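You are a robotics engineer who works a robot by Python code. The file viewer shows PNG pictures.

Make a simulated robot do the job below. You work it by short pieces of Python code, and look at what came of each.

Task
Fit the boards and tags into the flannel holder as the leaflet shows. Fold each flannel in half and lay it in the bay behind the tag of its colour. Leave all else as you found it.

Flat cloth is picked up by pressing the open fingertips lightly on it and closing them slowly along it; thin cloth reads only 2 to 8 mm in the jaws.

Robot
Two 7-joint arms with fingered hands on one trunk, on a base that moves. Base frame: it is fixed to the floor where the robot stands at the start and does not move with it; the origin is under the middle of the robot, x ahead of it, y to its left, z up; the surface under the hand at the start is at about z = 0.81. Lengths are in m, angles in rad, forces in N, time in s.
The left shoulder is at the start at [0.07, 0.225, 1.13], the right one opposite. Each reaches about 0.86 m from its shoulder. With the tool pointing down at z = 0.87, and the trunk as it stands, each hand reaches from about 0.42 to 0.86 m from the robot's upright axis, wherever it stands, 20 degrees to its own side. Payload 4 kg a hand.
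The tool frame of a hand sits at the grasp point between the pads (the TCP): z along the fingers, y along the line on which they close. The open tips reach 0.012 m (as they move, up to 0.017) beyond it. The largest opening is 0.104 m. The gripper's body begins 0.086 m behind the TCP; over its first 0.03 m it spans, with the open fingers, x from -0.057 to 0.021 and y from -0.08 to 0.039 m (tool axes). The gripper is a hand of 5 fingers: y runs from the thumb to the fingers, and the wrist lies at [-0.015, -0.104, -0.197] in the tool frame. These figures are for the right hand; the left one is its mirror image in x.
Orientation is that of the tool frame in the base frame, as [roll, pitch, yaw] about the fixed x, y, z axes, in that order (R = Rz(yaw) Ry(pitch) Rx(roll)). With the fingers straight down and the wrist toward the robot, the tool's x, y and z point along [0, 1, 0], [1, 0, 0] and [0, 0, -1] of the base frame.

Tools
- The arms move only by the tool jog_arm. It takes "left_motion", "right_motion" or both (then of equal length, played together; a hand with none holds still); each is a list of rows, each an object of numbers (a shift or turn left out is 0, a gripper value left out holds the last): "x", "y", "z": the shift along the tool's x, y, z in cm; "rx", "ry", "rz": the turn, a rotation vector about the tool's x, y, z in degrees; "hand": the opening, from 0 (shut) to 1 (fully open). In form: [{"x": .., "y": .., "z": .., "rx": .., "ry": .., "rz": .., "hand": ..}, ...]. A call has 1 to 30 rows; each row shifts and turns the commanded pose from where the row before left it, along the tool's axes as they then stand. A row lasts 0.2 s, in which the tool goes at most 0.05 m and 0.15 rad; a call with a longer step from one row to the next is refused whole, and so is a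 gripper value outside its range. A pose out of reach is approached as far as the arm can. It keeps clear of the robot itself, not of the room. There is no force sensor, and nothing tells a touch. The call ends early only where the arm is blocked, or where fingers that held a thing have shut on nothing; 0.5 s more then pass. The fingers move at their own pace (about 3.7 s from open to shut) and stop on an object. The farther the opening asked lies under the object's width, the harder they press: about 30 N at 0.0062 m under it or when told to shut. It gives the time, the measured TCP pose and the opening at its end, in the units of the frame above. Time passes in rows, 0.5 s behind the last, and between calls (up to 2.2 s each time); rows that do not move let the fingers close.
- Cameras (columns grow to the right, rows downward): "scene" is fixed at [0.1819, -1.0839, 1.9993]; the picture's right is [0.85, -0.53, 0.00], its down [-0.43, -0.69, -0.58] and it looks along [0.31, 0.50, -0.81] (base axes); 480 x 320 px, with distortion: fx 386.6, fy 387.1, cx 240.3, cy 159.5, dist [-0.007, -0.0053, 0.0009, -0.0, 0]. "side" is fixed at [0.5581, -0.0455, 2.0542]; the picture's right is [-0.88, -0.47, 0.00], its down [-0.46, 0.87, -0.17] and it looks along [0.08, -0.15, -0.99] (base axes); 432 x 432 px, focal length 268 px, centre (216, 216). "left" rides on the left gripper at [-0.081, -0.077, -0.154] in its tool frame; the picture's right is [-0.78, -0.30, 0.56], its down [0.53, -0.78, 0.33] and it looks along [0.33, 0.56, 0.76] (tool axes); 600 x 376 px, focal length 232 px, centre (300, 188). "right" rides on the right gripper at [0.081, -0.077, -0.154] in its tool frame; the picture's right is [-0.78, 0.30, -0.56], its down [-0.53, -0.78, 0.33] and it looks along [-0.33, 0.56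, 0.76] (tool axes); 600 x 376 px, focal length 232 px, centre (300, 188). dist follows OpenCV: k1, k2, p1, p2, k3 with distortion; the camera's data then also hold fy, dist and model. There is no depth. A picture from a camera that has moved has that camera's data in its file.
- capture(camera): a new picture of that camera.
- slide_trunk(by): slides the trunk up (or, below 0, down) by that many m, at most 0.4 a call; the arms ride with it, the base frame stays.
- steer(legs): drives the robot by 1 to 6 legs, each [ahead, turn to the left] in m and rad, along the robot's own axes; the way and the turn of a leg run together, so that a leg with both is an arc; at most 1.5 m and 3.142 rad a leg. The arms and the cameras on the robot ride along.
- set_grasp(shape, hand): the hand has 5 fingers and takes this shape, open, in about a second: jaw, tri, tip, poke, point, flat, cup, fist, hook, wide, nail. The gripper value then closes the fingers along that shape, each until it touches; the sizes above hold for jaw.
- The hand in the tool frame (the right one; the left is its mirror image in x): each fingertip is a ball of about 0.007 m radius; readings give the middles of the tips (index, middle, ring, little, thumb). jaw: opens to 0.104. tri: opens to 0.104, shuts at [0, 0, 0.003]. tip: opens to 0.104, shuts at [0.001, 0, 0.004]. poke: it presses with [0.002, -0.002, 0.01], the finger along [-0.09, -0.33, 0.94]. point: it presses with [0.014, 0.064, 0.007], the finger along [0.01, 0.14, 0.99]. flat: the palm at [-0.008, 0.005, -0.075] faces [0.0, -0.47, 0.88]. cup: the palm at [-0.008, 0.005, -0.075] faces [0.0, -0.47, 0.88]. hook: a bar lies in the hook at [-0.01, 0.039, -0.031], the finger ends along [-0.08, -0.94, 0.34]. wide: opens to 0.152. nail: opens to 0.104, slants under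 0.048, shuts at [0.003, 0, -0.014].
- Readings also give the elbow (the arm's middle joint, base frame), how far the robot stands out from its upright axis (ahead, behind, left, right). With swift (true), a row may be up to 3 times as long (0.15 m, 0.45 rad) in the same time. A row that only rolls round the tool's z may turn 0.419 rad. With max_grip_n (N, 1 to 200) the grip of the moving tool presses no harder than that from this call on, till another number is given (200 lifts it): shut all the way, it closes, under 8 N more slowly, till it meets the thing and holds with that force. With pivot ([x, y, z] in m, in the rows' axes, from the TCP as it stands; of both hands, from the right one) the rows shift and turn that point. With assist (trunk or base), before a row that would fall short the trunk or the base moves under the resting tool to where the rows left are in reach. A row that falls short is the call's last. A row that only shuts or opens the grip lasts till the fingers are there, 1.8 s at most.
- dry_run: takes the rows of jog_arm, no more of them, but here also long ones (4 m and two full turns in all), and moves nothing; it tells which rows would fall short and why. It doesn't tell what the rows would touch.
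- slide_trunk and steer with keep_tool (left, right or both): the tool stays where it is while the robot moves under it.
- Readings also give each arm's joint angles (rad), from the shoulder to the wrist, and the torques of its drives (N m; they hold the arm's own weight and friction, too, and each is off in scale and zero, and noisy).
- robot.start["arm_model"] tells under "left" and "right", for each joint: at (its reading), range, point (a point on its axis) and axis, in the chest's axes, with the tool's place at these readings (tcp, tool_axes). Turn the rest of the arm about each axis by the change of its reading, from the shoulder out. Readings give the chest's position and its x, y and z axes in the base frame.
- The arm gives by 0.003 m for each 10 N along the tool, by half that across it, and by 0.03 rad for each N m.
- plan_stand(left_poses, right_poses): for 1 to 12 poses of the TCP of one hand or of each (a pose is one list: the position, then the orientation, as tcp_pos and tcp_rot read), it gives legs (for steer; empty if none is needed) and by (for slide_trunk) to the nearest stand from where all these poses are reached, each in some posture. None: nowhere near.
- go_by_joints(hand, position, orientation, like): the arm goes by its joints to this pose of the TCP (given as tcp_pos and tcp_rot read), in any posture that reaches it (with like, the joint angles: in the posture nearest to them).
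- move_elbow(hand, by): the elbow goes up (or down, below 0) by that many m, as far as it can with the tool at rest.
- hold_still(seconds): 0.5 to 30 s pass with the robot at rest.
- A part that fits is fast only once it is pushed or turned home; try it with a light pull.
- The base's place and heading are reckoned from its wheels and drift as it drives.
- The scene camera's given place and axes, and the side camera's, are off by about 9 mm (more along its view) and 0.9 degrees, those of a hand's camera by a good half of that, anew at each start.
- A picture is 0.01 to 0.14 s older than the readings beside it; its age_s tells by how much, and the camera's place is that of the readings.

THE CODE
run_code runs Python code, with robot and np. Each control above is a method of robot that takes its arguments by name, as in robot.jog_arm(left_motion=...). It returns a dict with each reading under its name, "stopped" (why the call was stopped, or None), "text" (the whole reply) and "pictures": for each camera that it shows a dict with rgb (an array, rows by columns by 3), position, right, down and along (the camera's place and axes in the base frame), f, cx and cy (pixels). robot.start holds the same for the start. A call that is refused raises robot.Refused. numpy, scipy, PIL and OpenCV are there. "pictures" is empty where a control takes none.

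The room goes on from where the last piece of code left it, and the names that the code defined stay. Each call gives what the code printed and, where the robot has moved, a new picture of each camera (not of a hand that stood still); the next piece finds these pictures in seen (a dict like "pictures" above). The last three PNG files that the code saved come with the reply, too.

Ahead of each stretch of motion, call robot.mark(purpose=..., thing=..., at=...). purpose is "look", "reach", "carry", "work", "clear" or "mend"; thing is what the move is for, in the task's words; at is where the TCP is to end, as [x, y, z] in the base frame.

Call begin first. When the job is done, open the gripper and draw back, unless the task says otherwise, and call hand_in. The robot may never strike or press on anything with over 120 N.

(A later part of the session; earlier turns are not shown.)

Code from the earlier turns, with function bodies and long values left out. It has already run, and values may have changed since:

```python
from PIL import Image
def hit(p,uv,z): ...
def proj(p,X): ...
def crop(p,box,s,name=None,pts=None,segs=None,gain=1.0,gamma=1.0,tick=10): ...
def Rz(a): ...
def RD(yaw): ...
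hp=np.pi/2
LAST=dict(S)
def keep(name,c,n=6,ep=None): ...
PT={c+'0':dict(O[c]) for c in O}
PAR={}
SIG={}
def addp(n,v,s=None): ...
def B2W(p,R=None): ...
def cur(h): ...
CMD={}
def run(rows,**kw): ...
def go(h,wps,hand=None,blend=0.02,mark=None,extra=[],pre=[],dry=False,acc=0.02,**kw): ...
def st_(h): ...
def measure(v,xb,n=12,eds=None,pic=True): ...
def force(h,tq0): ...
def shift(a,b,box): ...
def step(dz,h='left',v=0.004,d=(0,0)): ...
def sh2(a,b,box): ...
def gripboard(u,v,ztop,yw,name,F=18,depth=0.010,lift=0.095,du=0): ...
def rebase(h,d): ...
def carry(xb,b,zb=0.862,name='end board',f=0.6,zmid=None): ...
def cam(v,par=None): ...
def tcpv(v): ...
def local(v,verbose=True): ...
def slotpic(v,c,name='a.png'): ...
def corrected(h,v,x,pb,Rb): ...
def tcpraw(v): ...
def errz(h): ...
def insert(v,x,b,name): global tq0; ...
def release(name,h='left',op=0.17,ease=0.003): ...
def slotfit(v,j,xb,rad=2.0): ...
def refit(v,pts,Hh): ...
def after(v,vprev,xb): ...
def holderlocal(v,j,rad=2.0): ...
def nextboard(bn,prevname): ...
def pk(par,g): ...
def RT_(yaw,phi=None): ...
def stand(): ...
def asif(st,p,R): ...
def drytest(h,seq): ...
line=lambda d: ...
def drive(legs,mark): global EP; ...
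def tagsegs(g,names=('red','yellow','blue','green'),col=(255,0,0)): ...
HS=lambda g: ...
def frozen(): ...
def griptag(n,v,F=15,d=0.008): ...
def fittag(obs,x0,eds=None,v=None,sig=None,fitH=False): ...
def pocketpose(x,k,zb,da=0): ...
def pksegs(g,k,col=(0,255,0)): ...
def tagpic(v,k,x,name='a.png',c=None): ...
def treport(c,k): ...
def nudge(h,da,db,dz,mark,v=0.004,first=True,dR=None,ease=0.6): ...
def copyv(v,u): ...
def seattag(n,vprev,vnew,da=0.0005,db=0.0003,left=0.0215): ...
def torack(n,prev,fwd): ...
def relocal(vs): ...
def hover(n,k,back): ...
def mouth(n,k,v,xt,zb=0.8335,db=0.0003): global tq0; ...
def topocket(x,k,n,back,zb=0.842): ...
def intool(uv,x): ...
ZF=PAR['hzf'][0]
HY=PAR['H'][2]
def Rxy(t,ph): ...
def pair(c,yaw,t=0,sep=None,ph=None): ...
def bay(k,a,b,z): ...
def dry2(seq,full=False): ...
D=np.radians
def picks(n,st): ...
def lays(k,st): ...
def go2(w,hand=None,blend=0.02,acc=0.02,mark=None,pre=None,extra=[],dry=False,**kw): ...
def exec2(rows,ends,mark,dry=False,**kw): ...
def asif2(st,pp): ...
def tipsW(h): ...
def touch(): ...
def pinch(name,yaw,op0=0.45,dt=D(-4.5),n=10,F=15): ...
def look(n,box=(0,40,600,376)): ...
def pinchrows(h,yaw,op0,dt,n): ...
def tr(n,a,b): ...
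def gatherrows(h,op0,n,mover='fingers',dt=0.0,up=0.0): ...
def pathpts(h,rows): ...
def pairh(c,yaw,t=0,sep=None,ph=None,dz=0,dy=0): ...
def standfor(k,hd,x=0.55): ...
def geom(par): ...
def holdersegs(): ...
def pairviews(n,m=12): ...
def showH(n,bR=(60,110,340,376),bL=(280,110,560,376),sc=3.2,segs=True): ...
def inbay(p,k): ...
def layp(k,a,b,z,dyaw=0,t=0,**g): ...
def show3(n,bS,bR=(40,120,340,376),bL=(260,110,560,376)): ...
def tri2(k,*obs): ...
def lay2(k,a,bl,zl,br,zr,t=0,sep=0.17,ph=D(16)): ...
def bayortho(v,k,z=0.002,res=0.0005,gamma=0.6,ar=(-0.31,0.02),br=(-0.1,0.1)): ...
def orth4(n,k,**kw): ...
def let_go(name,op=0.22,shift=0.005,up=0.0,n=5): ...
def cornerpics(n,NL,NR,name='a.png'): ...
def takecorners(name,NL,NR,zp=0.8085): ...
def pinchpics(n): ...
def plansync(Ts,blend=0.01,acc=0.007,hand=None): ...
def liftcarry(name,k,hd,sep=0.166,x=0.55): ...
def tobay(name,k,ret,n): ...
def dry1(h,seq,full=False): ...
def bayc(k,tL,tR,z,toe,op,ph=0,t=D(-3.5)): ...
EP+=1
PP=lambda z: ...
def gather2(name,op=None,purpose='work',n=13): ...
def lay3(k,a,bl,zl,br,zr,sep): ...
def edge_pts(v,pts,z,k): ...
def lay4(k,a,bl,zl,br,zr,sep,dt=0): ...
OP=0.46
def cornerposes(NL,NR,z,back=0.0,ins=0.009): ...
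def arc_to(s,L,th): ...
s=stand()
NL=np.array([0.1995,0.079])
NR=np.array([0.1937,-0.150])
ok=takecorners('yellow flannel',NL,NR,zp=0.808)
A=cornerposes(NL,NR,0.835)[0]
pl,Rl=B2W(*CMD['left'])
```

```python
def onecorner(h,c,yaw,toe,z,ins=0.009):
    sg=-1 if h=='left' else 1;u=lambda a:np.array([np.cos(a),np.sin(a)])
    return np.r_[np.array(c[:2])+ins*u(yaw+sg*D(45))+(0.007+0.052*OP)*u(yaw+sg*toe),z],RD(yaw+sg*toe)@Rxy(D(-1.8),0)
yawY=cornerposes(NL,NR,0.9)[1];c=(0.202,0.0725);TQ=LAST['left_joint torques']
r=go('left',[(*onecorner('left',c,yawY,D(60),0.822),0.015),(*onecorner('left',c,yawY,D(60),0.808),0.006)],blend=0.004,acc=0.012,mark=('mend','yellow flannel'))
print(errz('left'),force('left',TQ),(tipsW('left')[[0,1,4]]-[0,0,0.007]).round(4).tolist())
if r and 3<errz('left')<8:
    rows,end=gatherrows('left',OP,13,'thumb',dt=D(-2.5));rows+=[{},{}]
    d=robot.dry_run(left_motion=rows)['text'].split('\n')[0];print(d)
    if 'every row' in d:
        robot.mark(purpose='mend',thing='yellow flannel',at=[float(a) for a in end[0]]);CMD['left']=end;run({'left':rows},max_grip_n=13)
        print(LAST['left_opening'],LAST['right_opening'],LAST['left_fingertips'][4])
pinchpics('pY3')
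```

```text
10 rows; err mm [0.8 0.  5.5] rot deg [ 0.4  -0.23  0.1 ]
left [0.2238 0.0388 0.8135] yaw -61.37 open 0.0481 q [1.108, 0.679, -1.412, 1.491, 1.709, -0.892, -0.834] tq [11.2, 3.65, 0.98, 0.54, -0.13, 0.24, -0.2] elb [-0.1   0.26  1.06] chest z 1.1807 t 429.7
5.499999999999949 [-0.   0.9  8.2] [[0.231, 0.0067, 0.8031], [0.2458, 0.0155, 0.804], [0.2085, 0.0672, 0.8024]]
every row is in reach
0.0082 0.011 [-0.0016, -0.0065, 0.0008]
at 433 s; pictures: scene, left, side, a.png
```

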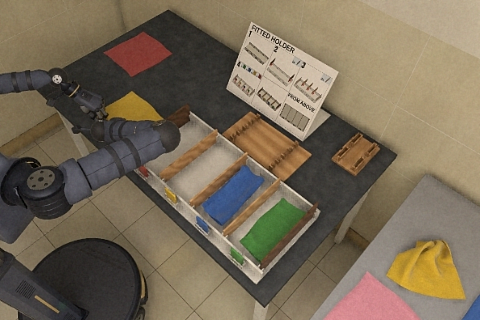

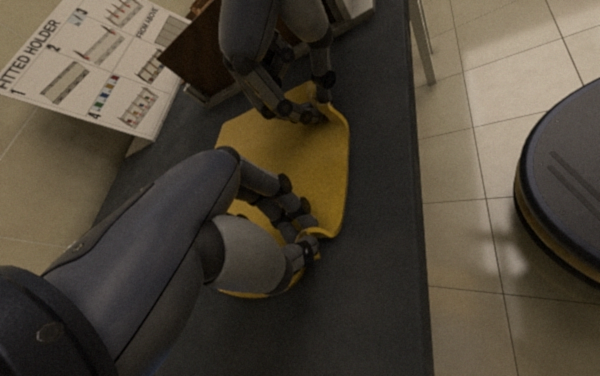

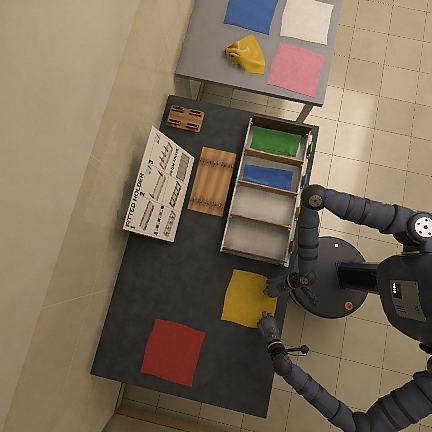

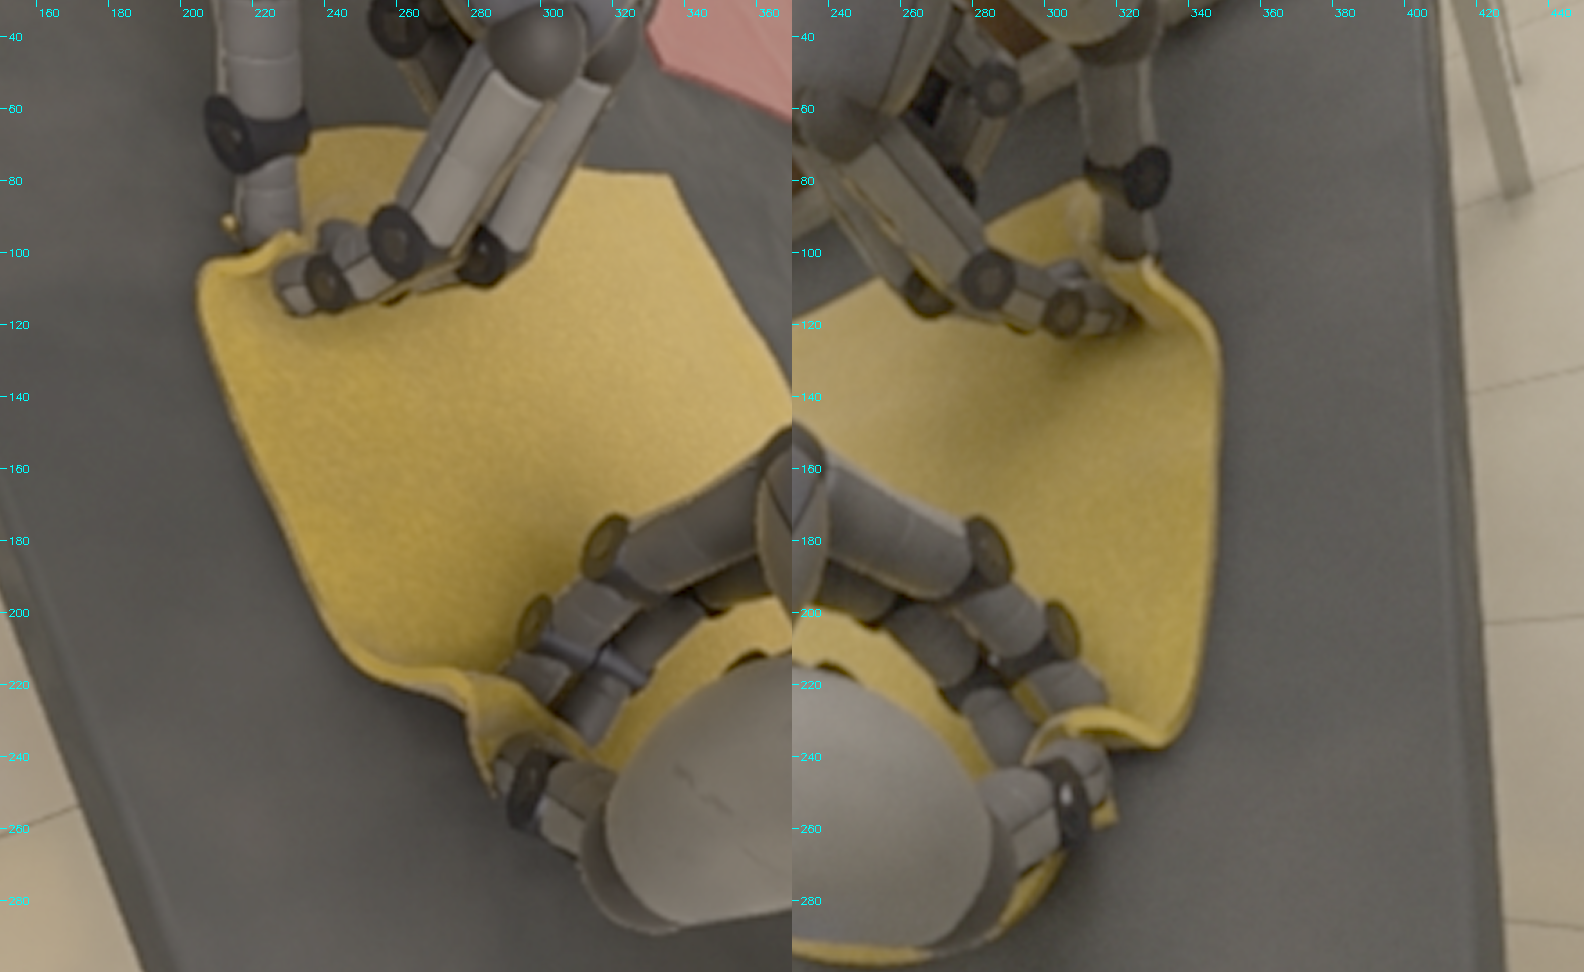

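```python
def setgrip(yaw):
    global GR
    C={h:B2W(*CMD[h]) for h in('left','right')};m=(C['left'][0]+C['right'][0])/2;M=Rz(-yaw)
    GR={h:(M@(C[h][0]-m),M@C[h][1]) for h in C};return m
def grip(c,yaw,add=0.0,dz=0.0,dy=0.0,dt=0.0):
    "cloth frame at c, main direction yaw; add widens, dz/dy: left minus right"
    M=Rz(yaw);return {h:(np.array(c)+M@(GR[h][0]+sg*np.array([dy/2,add/2,dz/2])),M@GR[h][1]@Rxy(dt,0)) for h,sg in(('left',1),('right',-1))}
def gbay(k,a,b,z,add=0.01,dz=0,db=0,dt=0,dyaw=0): return grip(bay(k,a,b,ZF+z),HY-hp+dyaw,add,dz,-db,dt)
m=setgrip(yawY);print(m,{h:GR[h][0].round(4) for h in GR},np.degrees(yawY))
s=stand()
for L,h2 in((0.14,-45),(0.18,-45),(0.18,-52),(0.2,-58)):
    s2=np.r_[s[:2]+L*np.array([np.cos(s[2]),np.sin(s[2])]),D(h2)];T=asif2(s2,gbay(1,-0.138,0,0.33))
    print(L,h2,s2.round(3),T['left'][0].round(3),T['right'][0].round(3),dry2([(s,grip(m+[0.04,0,0.24],yawY,0.01)),(s2,gbay(1,-0.138,0.0,0.33)),(s2,gbay(1,-0.138,0.07,0.2)),(s2,gbay(1,-0.138,-0.03,0.11)),(s2,gbay(1,-0.138,0.01,0.055,dt=D(9)))])[:200])
```

```text
[ 0.2369 -0.0449  0.808 ] {'left': array([-0.0051,  0.0645,  0.    ]), 'right': array([ 0.0051, -0.0645,  0.    ])} -1.4508493025396128
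0.14 -45 [-0.112 -0.194 -0.785] [0.225 0.14  1.14 ] [0.18  0.008 1.14 ] every row is in reach
0.18 -45 [-0.074 -0.18  -0.785] [0.223 0.1   1.14 ] [ 0.178 -0.032  1.14 ] every row is in reach
0.18 -52 [-0.074 -0.18  -0.908] [0.178 0.154 1.14 ] [0.149 0.018 1.14 ] every row is in reach
0.2 -58 [-0.056 -0.173 -1.012] [0.137 0.176 1.14 ] [0.123 0.038 1.14 ] every row is in reach
at 433 s; pictures: scene, side
```

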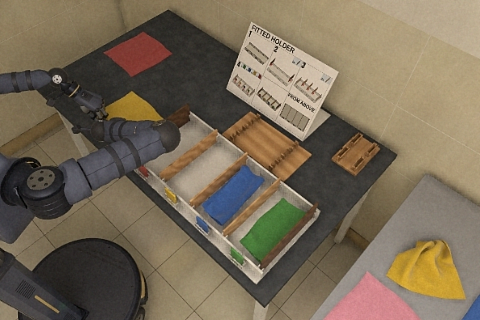

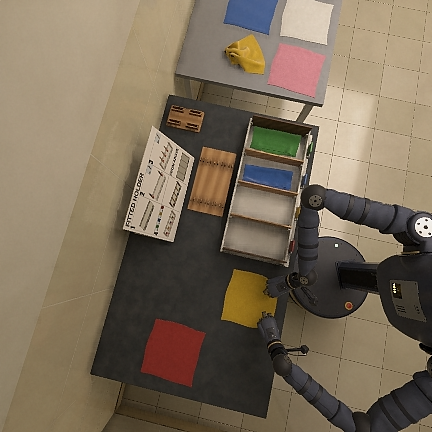

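```python
def liftto(name,m,yaw,s2,k,b=0.03):
    e=np.array([np.cos(yaw),np.sin(yaw),0])
    Ts=[(grip(m+[0,0,0.028],yaw,0.003),0.008),(grip(m+0.035*e+[0,0,0.24],yaw,0.01),0.026),(asif2(s2,gbay(k,-0.138,b,0.33)),0.026)]
    rows,ends,dd=plansync(Ts,blend=0.012,acc=0.006);print(dd.round(3))
    if dd.max()>dd[-1]+0.003: print('too wide');return None
    r=exec2(rows,ends,('carry',name));print(LAST['left_opening'],LAST['right_opening']);return r is not None and not r.get('stopped')
s=stand();L=0.17;s2=np.r_[s[:2]+L*np.array([np.cos(s[2]),np.sin(s[2])]),D(-45)]
ok=liftto('yellow flannel',m,yawY,s2,1)
if ok and min(LAST['left_opening'],LAST['right_opening'])>0.0045:
    drive([[L,0],[0,float(s2[2]-s[2])]],('carry','yellow flannel',bay(1,-0.138,0.03,1.14)));print(LAST['left_opening'],LAST['right_opening'])
    pairviews('bayY');g=geom(PAR);sg=holdersegs()
    for v in('bayY_R','bayY_L'): print(v,{k:proj(cam(v),g[k]).round(1).tolist() for k in('dF0','dN0','dF1','dN1','dF2','dN2')})
    crop(cam('bayY_R'),(60,60,400,376),3,'a.png',gamma=0.8,segs=sg,tick=20);crop(cam('bayY_L'),(200,60,540,376),3,'b.png',gamma=0.6,segs=sg,tick=20)
```

```text
[0.129 0.13  0.131 0.132 0.132 0.133 0.133 0.134 0.135 0.136 0.137 0.137 0.138 0.139 0.138 0.137 0.137 0.137 0.137 0.138 0.138 0.139 0.139]
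22 rows
left err mm [-0.2  0.7 -0.2] rot [0.05 0.18 0.11]
left [0.1961 0.1226 1.1399] yaw -83.17 open 0.0059 q [1.616, 0.71, -1.157, 1.274, 2.159, -1.712, -1.066] tq [16.92, 2.25, 3.42, 0.45, 0.75, 0.2, -0.12] elb [-0.08  0.27  1.2 ] chest z 1.1808 t 438.8
right err mm [ 0.  -0.3 -0.4] rot [ 0.08  0.12 -0.01]
right [ 0.1507 -0.01    1.1397] yaw 18.68 open 0.0108 q [2.189, 0.106, -1.663, 1.848, -1.691, 1.527, -1.36] tq [13.16, 2.99, 5.69, -4.09, -0.85, 0.16, -0.03] elb [ 0.16 -0.35  1.37] chest z 1.1808 t 438.8
0.0059 0.0108
stand [-0.0807 -0.1821] -44.73 t 443.3
0.0057 0.0099
bayY_R {'dF0': [-35.1, 177.1], 'dN0': [16.1, 453.6], 'dF1': [134.7, 168.0], 'dN1': [190.4, 339.5], 'dF2': [224.5, 157.8], 'dN2': [276.1, 286.5]}
bayY_L {'dF0': [612.1, 379.3], 'dN0': [547.6, 127.6], 'dF1': [424.2, 329.6], 'dN1': [421.1, 156.4], 'dF2': [326.4, 305.2], 'dN2': [342.6, 168.1]}
at 446 s; pictures: scene, right, left, side, a.png, b.png
```

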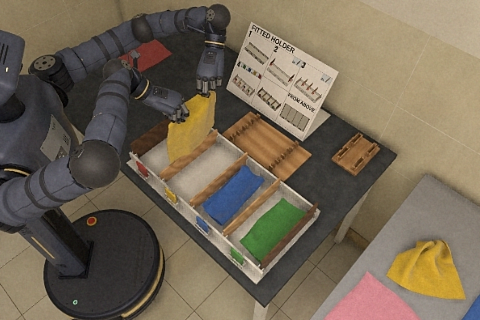

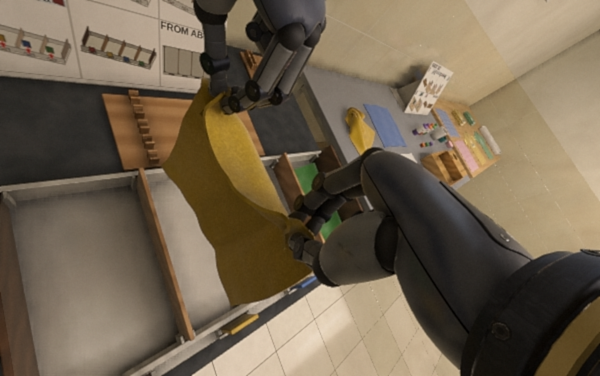

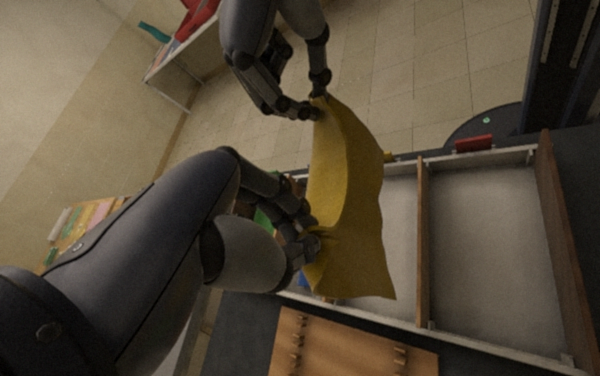

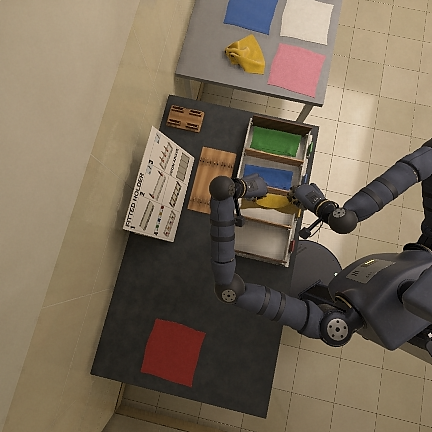

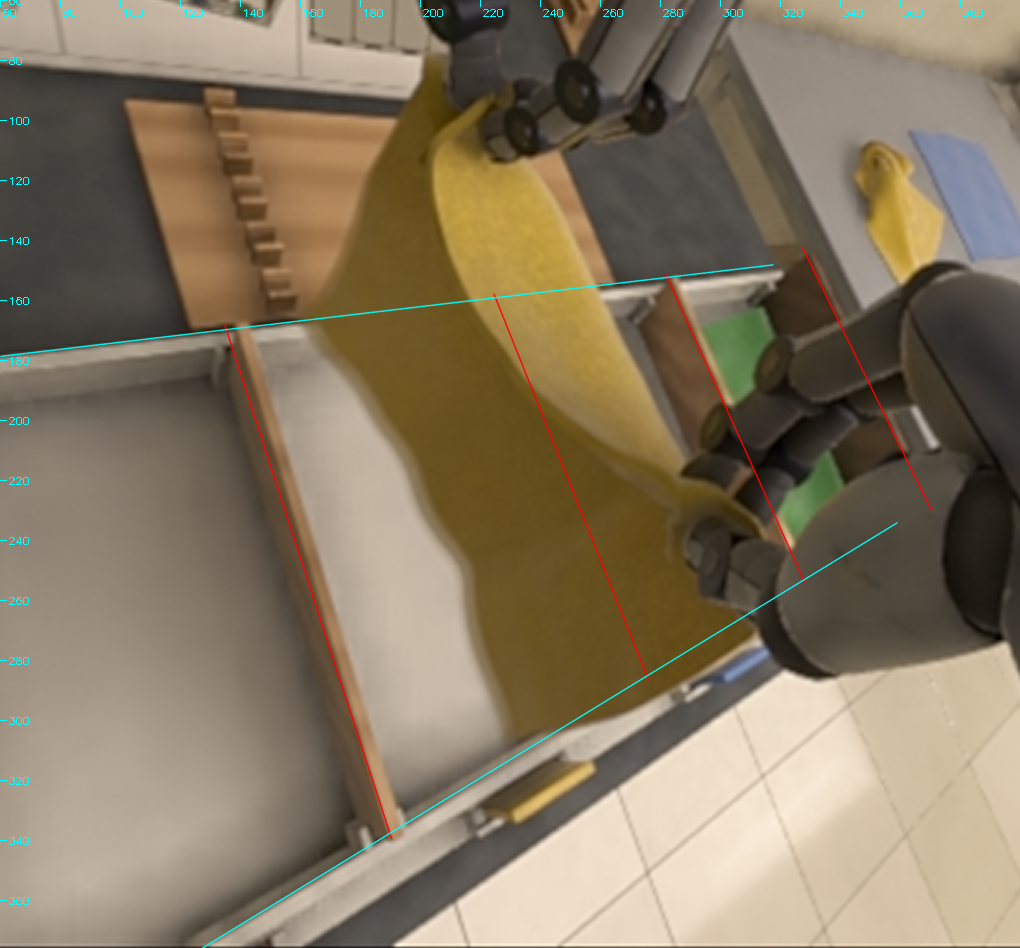

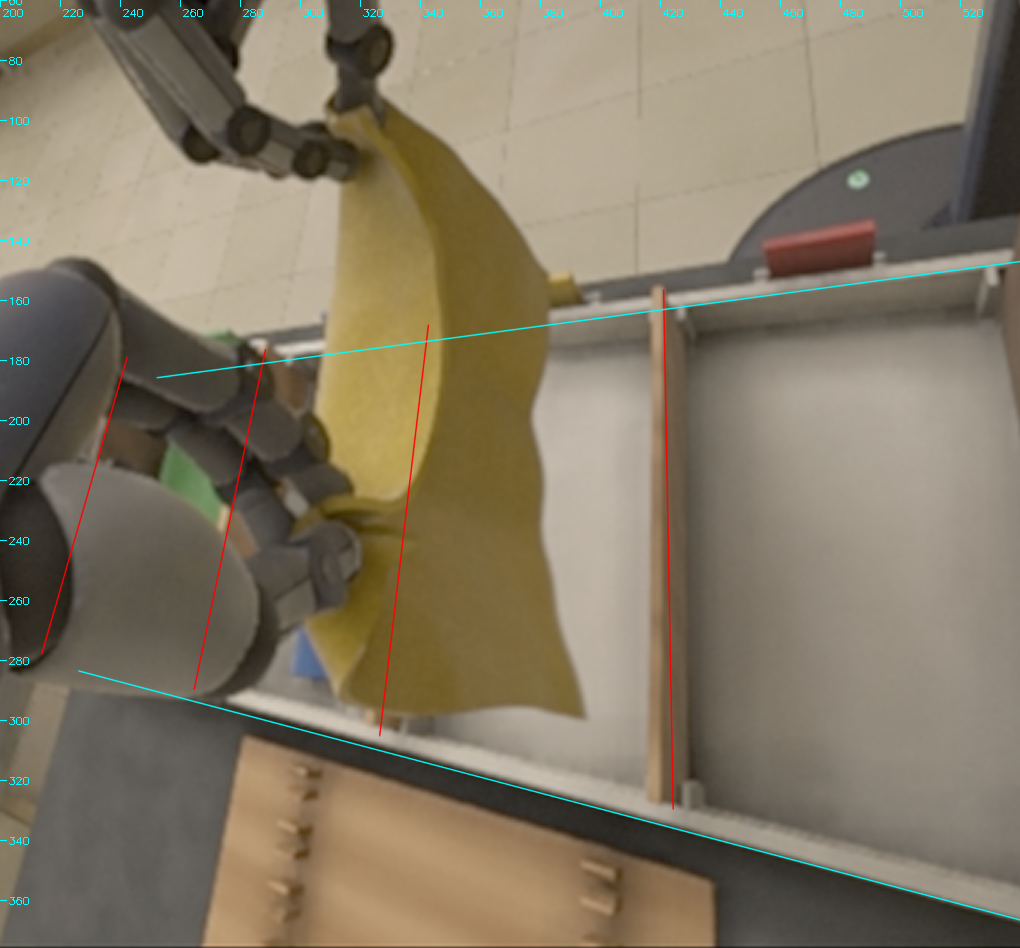

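```python
PT['bayY_R']=dict(dF1=(141.0,168.0),dN1=(192.3,340.0),dF3=(285,152.3));PT['bayY_L']=dict(dN1=(419.0,155.7),dF1=(418.3,327.7))
SIG['e%d'%EP][:]=[0.02,0.02,0.03];relocal(['bayY_R','bayY_L']);print(stand(),{h:inbay(cur(h)[0],1) for h in('left','right')})
show3('y1',(140,80,260,200),bR=(100,60,400,376),bL=(200,60,500,376))
for s_ in('_R','_L'): addp('v_y1'+s_,PAR['v_bayY'+s_].copy(),[0.0007]*3+[0.002]*3)
```

```text
e [ 0.0307 -0.0051 -0.0309] [('bayY_R', array([ 0.2, -0.1, -0.2,  0.1, -0. ,  0.4]), {}), ('bayY_L', array([-0.2,  0.1, -0.2,  0.1,  0.1, -0.3]), {})]
[-0.0831 -0.1846 -0.7637] {'left': array([-0.0638,  0.0478,  0.3291]), 'right': array([-0.2028,  0.0335,  0.3295])}
at 451 s; pictures: a.png, b.png
```

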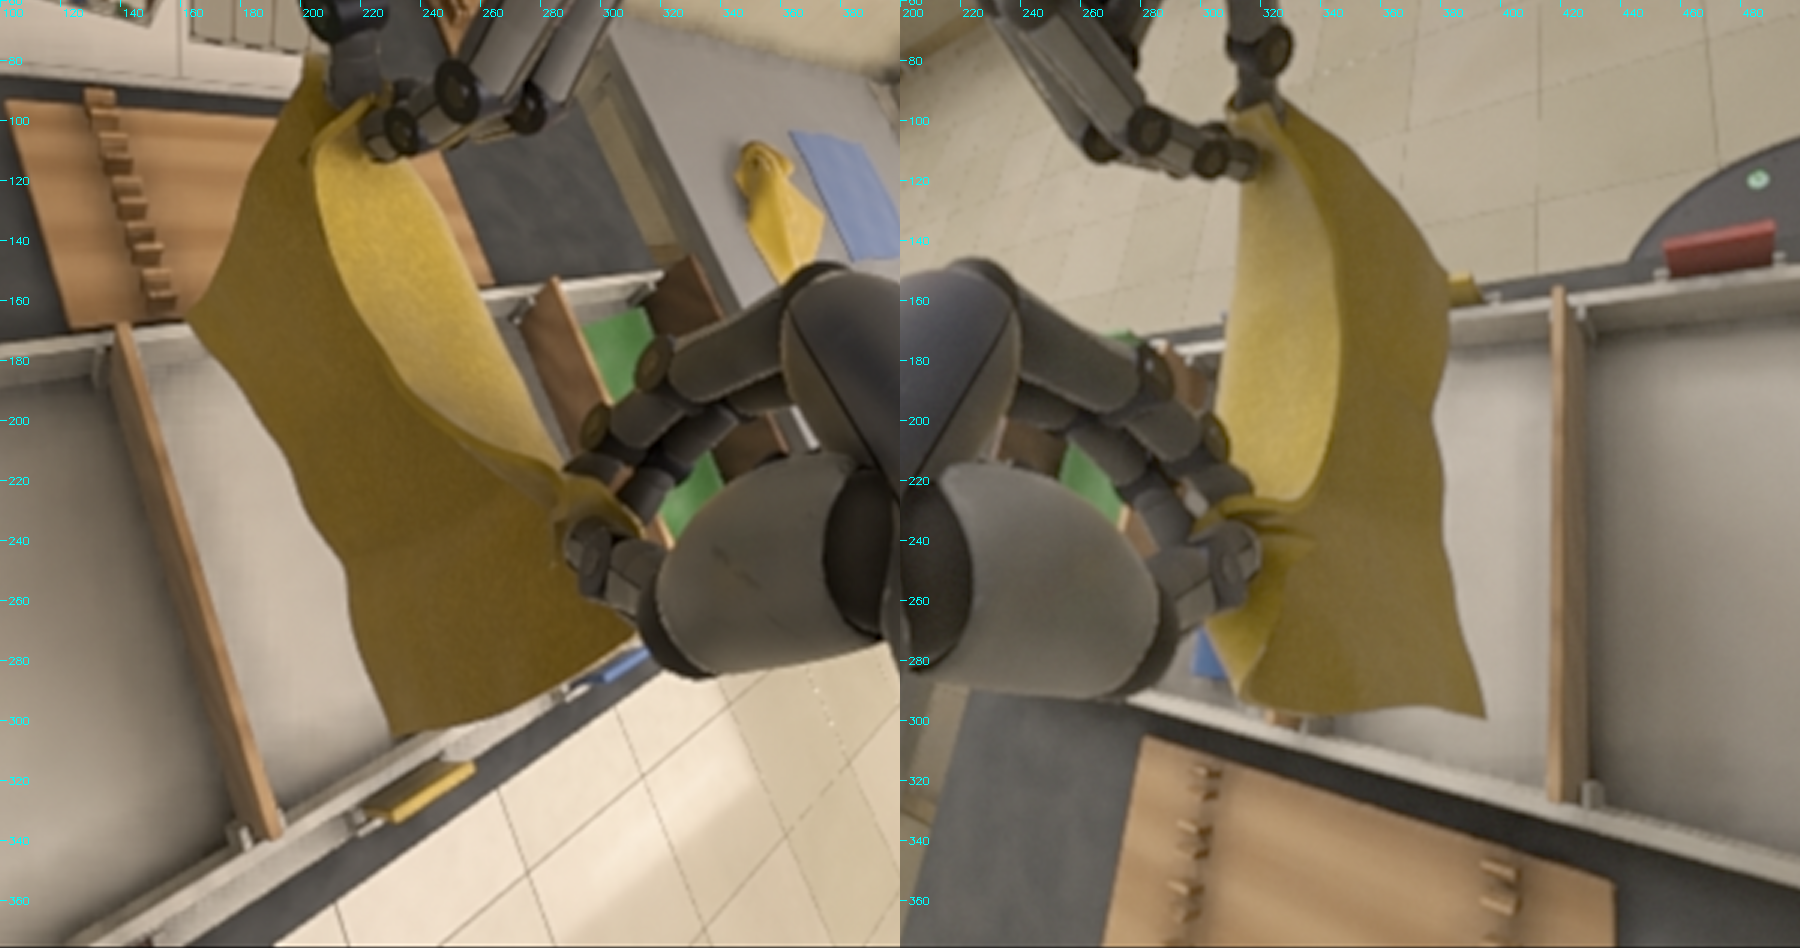

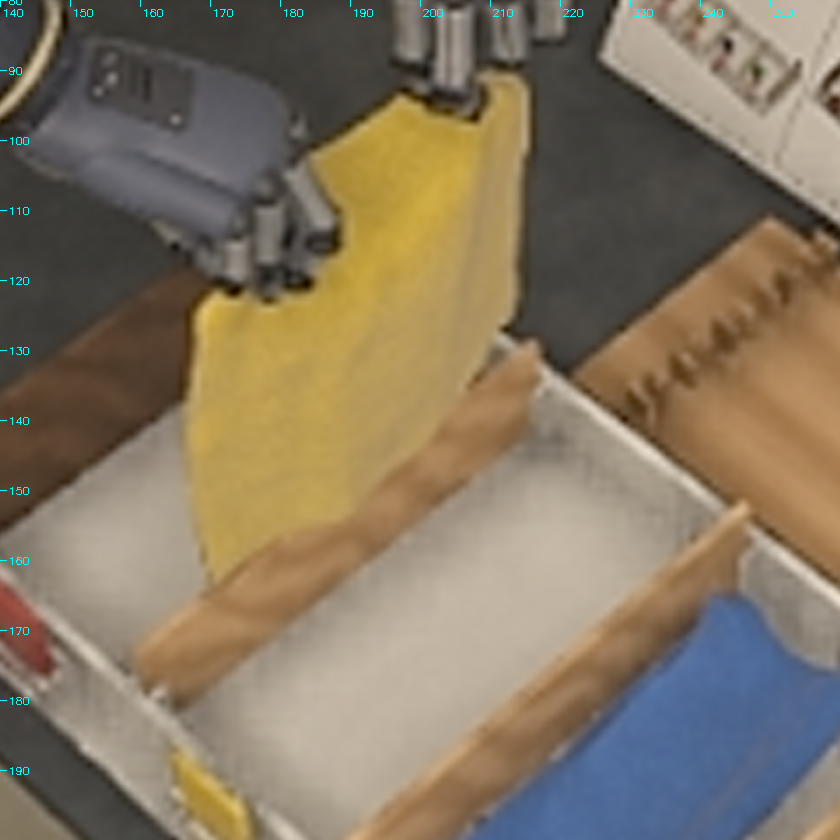

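```python
print(tri2(1,('y1_R',(162,166)),('y1_L',(395.3,299.3))));print(tri2(1,('y1_R',(230.5,305.5)),('y1_L',(383,151.5))));print(tri2(1,('y1_R',(230.5,305.5)),('y1_L',(383,151.5)),('y1_S',(170.5,163.5))))
for z in(0.125,0.135,0.145):
    print(z,'R',edge_pts('y1_R',((180,188),(195,212),(203,232),(215,248),(218,272)),z,1))
    print(z,'L',edge_pts('y1_L',((382,180),(377,200),(381,220),(381,240),(386,268)),z,1))
print(LAST['left_opening'],LAST['right_opening'])
```

```text
(array([-0.0328,  0.0626,  0.1308]), [[-0.2, 0.0], [-0.2, -0.0]])
(array([-0.2519,  0.0383,  0.1427]), [[0.3, -0.1], [0.2, -0.0]])
(array([-0.2502,  0.0379,  0.1438]), [[0.4, -1.5], [-0.3, 0.6], [-0.8, 0.1]])
0.125 R [[-0.069, 0.047], [-0.111, 0.037], [-0.143, 0.036], [-0.172, 0.027], [-0.205, 0.034]]
0.125 L [[-0.209, 0.033], [-0.174, 0.027], [-0.14, 0.036], [-0.109, 0.038], [-0.07, 0.047]]
0.135 R [[-0.073, 0.05], [-0.113, 0.041], [-0.145, 0.039], [-0.172, 0.03], [-0.205, 0.037]]
0.135 L [[-0.204, 0.037], [-0.17, 0.031], [-0.137, 0.039], [-0.107, 0.041], [-0.07, 0.05]]
0.145 R [[-0.077, 0.053], [-0.116, 0.044], [-0.147, 0.042], [-0.173, 0.034], [-0.205, 0.041]]
0.145 L [[-0.199, 0.04], [-0.166, 0.035], [-0.134, 0.043], [-0.105, 0.044], [-0.069, 0.053]]
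0.0057 0.0099
at 451 s; pictures: none, as the robot has not moved
```

```python
G=dict(add=0.01,dz=0.008);a0=-0.131
Ts=[(gbay(1,a0,0.042,0.25,db=-0.008,**G),0.022),(gbay(1,a0,0.058,0.215,db=-0.012,**G),0.011),(gbay(1,a0,0.061,0.192,db=-0.012,**G),0.008),(gbay(1,a0,0.046,0.172,db=-0.012,**G),0.009),
    (gbay(1,a0,-0.022,0.112,db=-0.004,**G),0.013),(gbay(1,a0,-0.024,0.09,add=0.012,dz=0.005,dt=D(3)),0.009),(gbay(1,a0,-0.014,0.072,add=0.014,dz=0.002,dt=D(6)),0.009)]
rows,ends,dd=plansync(Ts,blend=0.006,acc=0.004);print(dd.round(3))
exec2(rows,ends,('work','yellow flannel'));print(LAST['left_opening'],LAST['right_opening'])
show3('y2',(140,110,260,230),bR=(100,60,400,376),bL=(200,60,500,376));orth4('y2',1,z=0.003)
```

```text
[0.14  0.14  0.14  0.139 0.139 0.139 0.139 0.139 0.139 0.139 0.139 0.139 0.139 0.139 0.139 0.139 0.139 0.139 0.139 0.139 0.139 0.139 0.139 0.139 0.14  0.141
 0.141 0.142 0.143 0.143]
29 rows
left err mm [0.5 0.2 0.2] rot [-0.06  0.1  -0.06]
left [ 0.4391 -0.4793  0.8833] yaw -149.42 open 0.0057 q [1.26, 0.56, -1.307, 1.138, 1.897, -1.393, -1.363] tq [18.19, 3.57, 3.57, 1.23, 0.63, -0.1, -0.16] elb [ 0.43 -0.15  1.1 ] chest z 1.1805 t 459.9
right err mm [ 0.5 -0.2 -0.2] rot [-0.29 -0.12 -0.13]
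right [ 0.2963 -0.4915  0.8809] yaw -47.49 open 0.0068 q [1.693, 0.124, -2.009, 1.84, -2.194, 1.319, -1.168] tq [15.76, -0.33, 5.84, -0.32, -0.66, 0.37, -0.06] elb [ 0.03 -0.64  1.21] chest z 1.1805 t 459.9
0.0057 0.0068
at 460 s; pictures: scene, right, left, side, a.png, b.png, c.png
```

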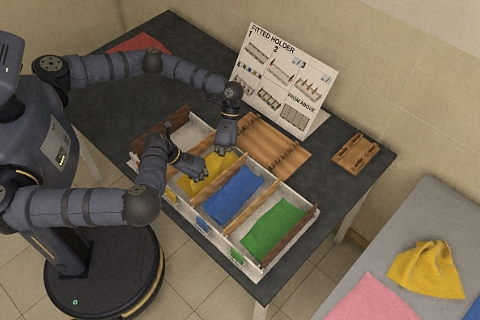

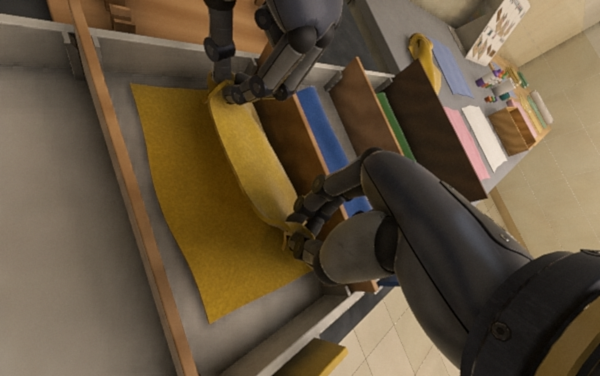

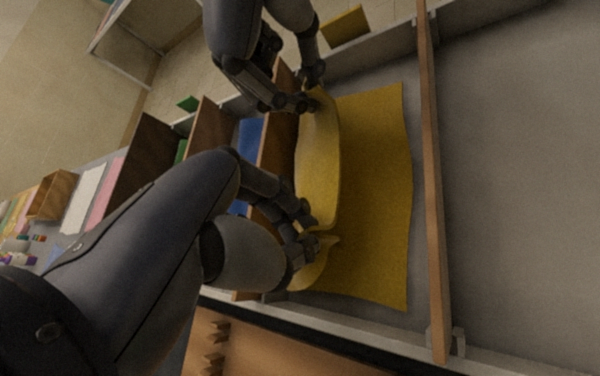

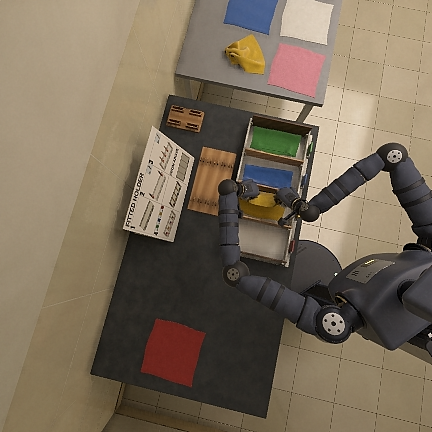

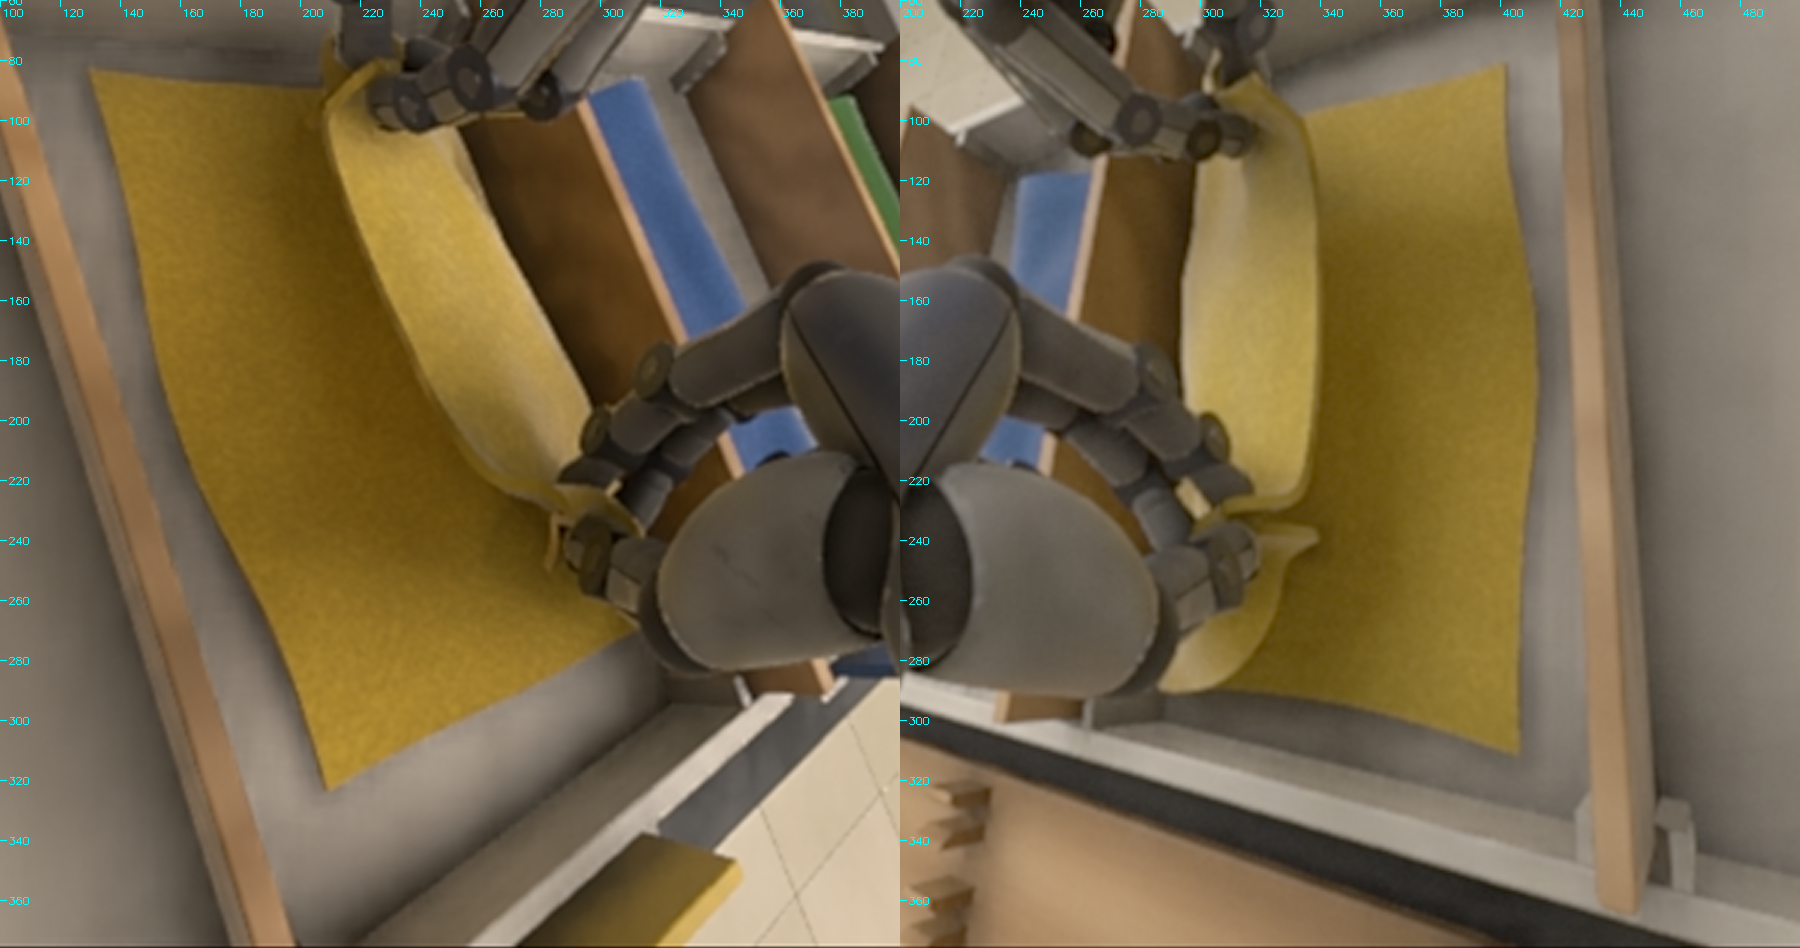

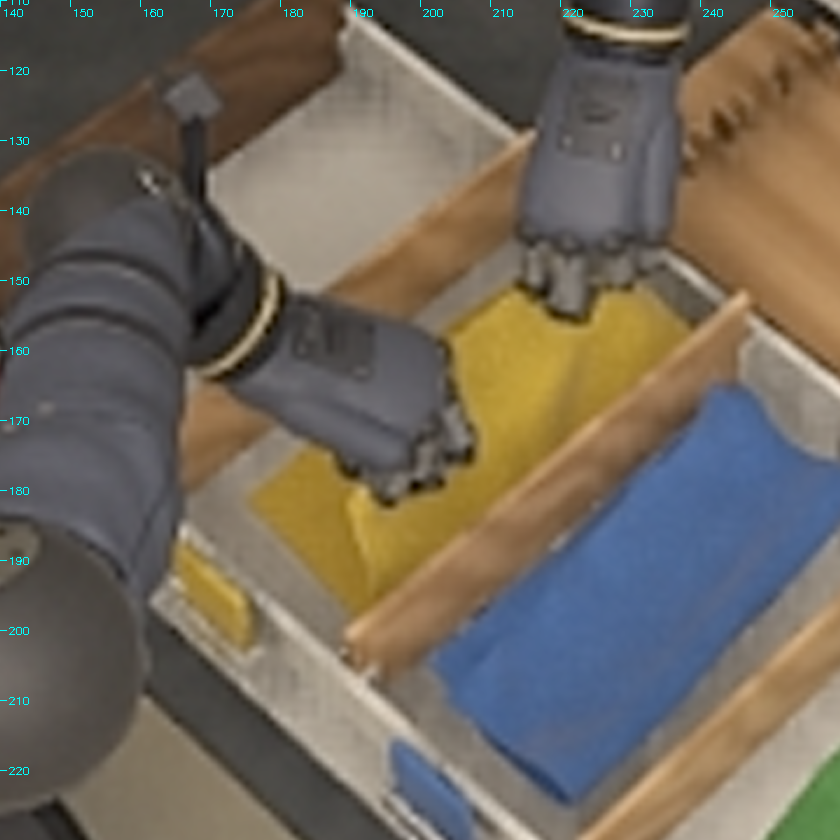

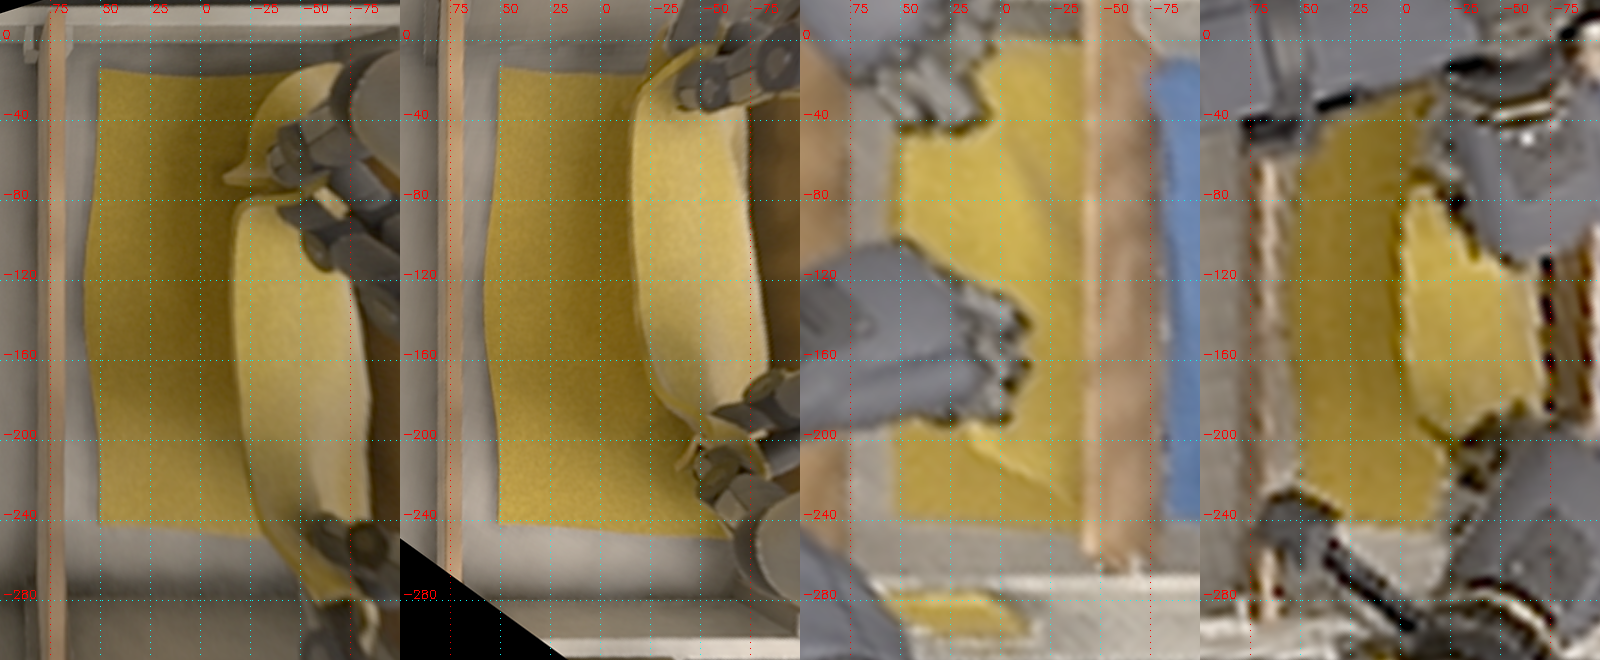

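```python
def bz(k,*obs,z0=0.003):
    "obs: (view, b as seen in the ortho at z0) -> b,z of a line along the bay"
    A=[];y=[]
    for v,b in obs:
        c=inbay(cam(v)['position'],k);sl=(c[1]-b)/(c[2]-z0);A.append([1,-sl]);y.append(b-sl*z0)
    return np.linalg.lstsq(np.array(A),np.array(y),rcond=None)[0].round(4)
print([inbay(cam(v)['position'],1) for v in('y2_L','y2_R','y2_S','y2_D')])
print('top edge',bz(1,('y2_L',-0.017),('y2_R',-0.018),('y2_S',0.05)),bz(1,('y2_L',-0.017),('y2_D',0.0)))
print('green ref',bz(3,('gn2_L',0.005),('gn2_R',0.004),('gn2_S',0.04),z0=0.015),bz(3,('gn2_L',0.005),('gn2_D',0.002),z0=0.015))
print({h:inbay(cur(h)[0],1) for h in('left','right')})
print(tri2(1,('y2_L',(339,239.5)),('y2_R',(201,100))),tri2(1,('y2_R',(282,250)),('y2_L',(302,88))))
```

```text
[array([-0.043 ,  0.0922,  0.2252]), array([-0.1881,  0.0901,  0.2281]), array([-0.6162, -0.6189,  1.1938]), array([0.0254, 0.2869, 1.2431])]
top edge [0.0138 0.0674] [0.0151 0.0684]
green ref [0.0255 0.0642] [0.0224 0.057 ]
{'left': array([-0.059 , -0.0087,  0.0732]), 'right': array([-0.202 , -0.0193,  0.0708])}
(array([-0.063 ,  0.0101,  0.0491]), [[0.3, 0.0], [0.2, -0.1]]) (array([-0.2041, -0.0124,  0.0741]), [[14.7, -10.4], [14.1, -2.1]])
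at 460 s; pictures: none, as the robot has not moved
```

```python
rows,ends,dd=plansync([(gbay(1,-0.135,0.009,0.06,add=0.014,db=-0.004,dt=D(8)),0.008)],blend=0.003,acc=0.004)
r=exec2(rows,ends,('work','yellow flannel'));print(LAST['left_opening'],LAST['right_opening'])
keep('y3_L','left',8);keep('y3_R','right',6)
def release(name,k,a,b,z,add,db=0,dt=D(8),dz=0):
    rows,ends,dd=plansync([(gbay(k,a,b,z,add=add-0.003,db=db,dt=dt,dz=dz),0.002),(gbay(k,a,b+0.003,z+0.008,add=add+0.012,db=db,dt=dt-D(2),dz=dz),0.004)],blend=0.001,acc=0.004)
    for h in rows:
        rows[h]+=[{}]*0
        for i,row in enumerate(rows[h]): row['hand']=float(min(0.3,0.12+0.05*i))
    r=exec2(rows,ends,('clear',name));print(LAST['left_opening'],LAST['right_opening']);return r
Image.fromarray(np.hstack([bayortho('y3'+s_,1,z=0.015) for s_ in('_L','_R')])).save('a.png')
```

```text
5 rows
left err mm [-0.3 -0.2 -0.1] rot [-0.03  0.25  0.05]
left [ 0.434  -0.4587  0.87  ] yaw -149.31 open 0.0057 q [1.23, 0.621, -1.319, 1.243, 1.861, -1.361, -1.325] tq [17.42, 3.6, 3.84, 1.06, 0.62, -0.09, -0.15] elb [ 0.44 -0.13  1.09] chest z 1.1805 t 461.6
right err mm [ 0.3 -0.1  0.2] rot [ 0.08 -0.08  0.21]
right [ 0.2918 -0.4665  0.8703] yaw -47.14 open 0.0068 q [1.665, 0.086, -2.0, 1.836, -2.173, 1.328, -1.147] tq [15.13, -0.04, 6.28, -0.75, -0.53, 0.25, -0.1] elb [ 0.04 -0.63  1.2 ] chest z 1.1805 t 461.6
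0.0057 0.0068
at 462 s; pictures: scene, right, left, side, a.png
```

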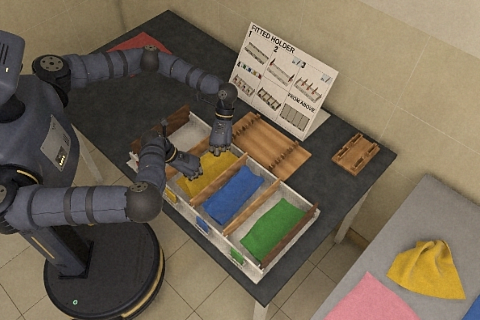

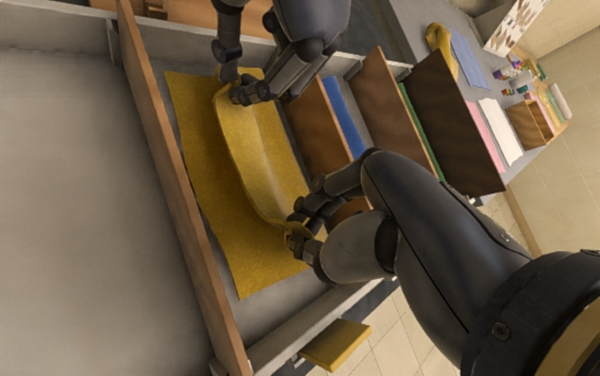

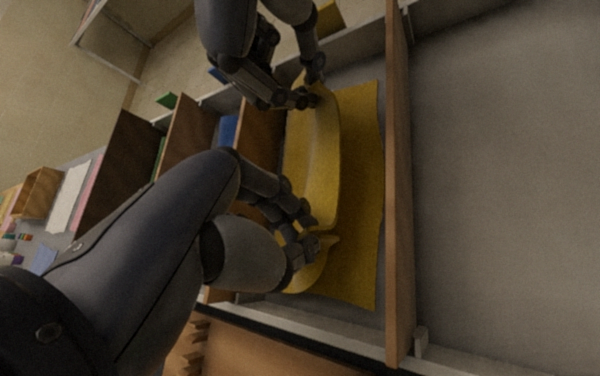

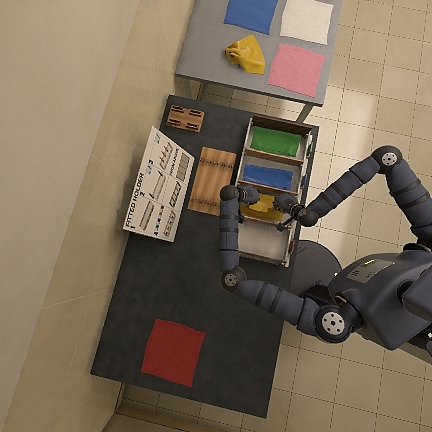

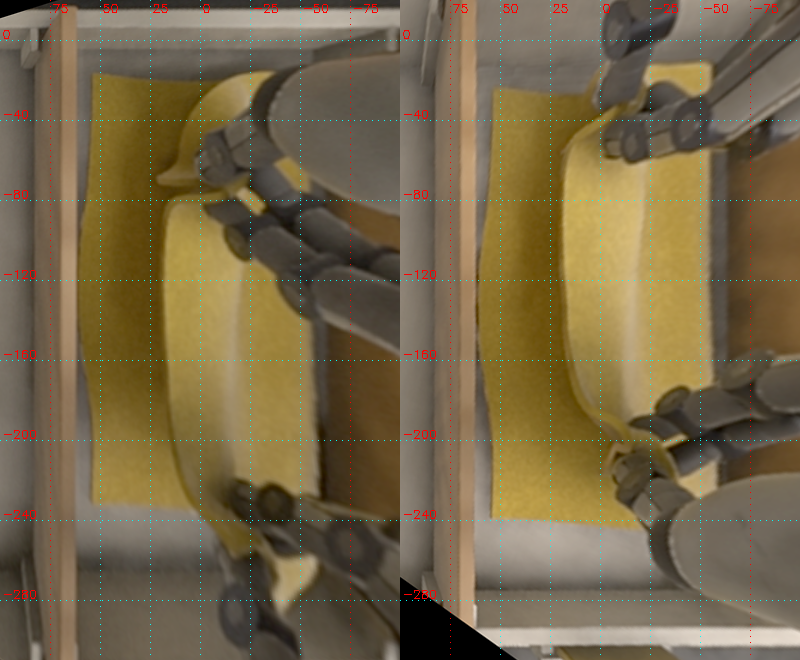

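```python
release('yellow flannel',1,-0.135,0.007,0.06,0.014,db=-0.004)
show3('y4',(140,110,260,230),bR=(100,40,400,356),bL=(200,40,500,356));orth4('y4',1,z=0.005)
```

```text
4 rows
left err mm [-0.3  0.1  0.7] rot [0.08 0.19 0.05]
left [ 0.4401 -0.4574  0.8788] yaw -149.31 open 0.0287 q [1.244, 0.628, -1.321, 1.213, 1.911, -1.374, -1.36] tq [16.83, 4.08, 3.56, 1.3, 0.64, -0.1, -0.18] elb [ 0.44 -0.13  1.1 ] chest z 1.1818 t 462.9
right err mm [ 0.3 -0.3  0.1] rot [0.28 0.03 0.15]
right [ 0.2858 -0.4657  0.8782] yaw -47.2 open 0.0272 q [1.681, 0.091, -2.002, 1.883, -2.197, 1.358, -1.107] tq [14.7, -0.65, 5.9, -1.26, -0.77, 0.25, 0.0] elb [ 0.04 -0.63  1.21] chest z 1.1818 t 462.9
0.0287 0.0272
at 463 s; pictures: scene, right, left, side, a.png, b.png, c.png
```

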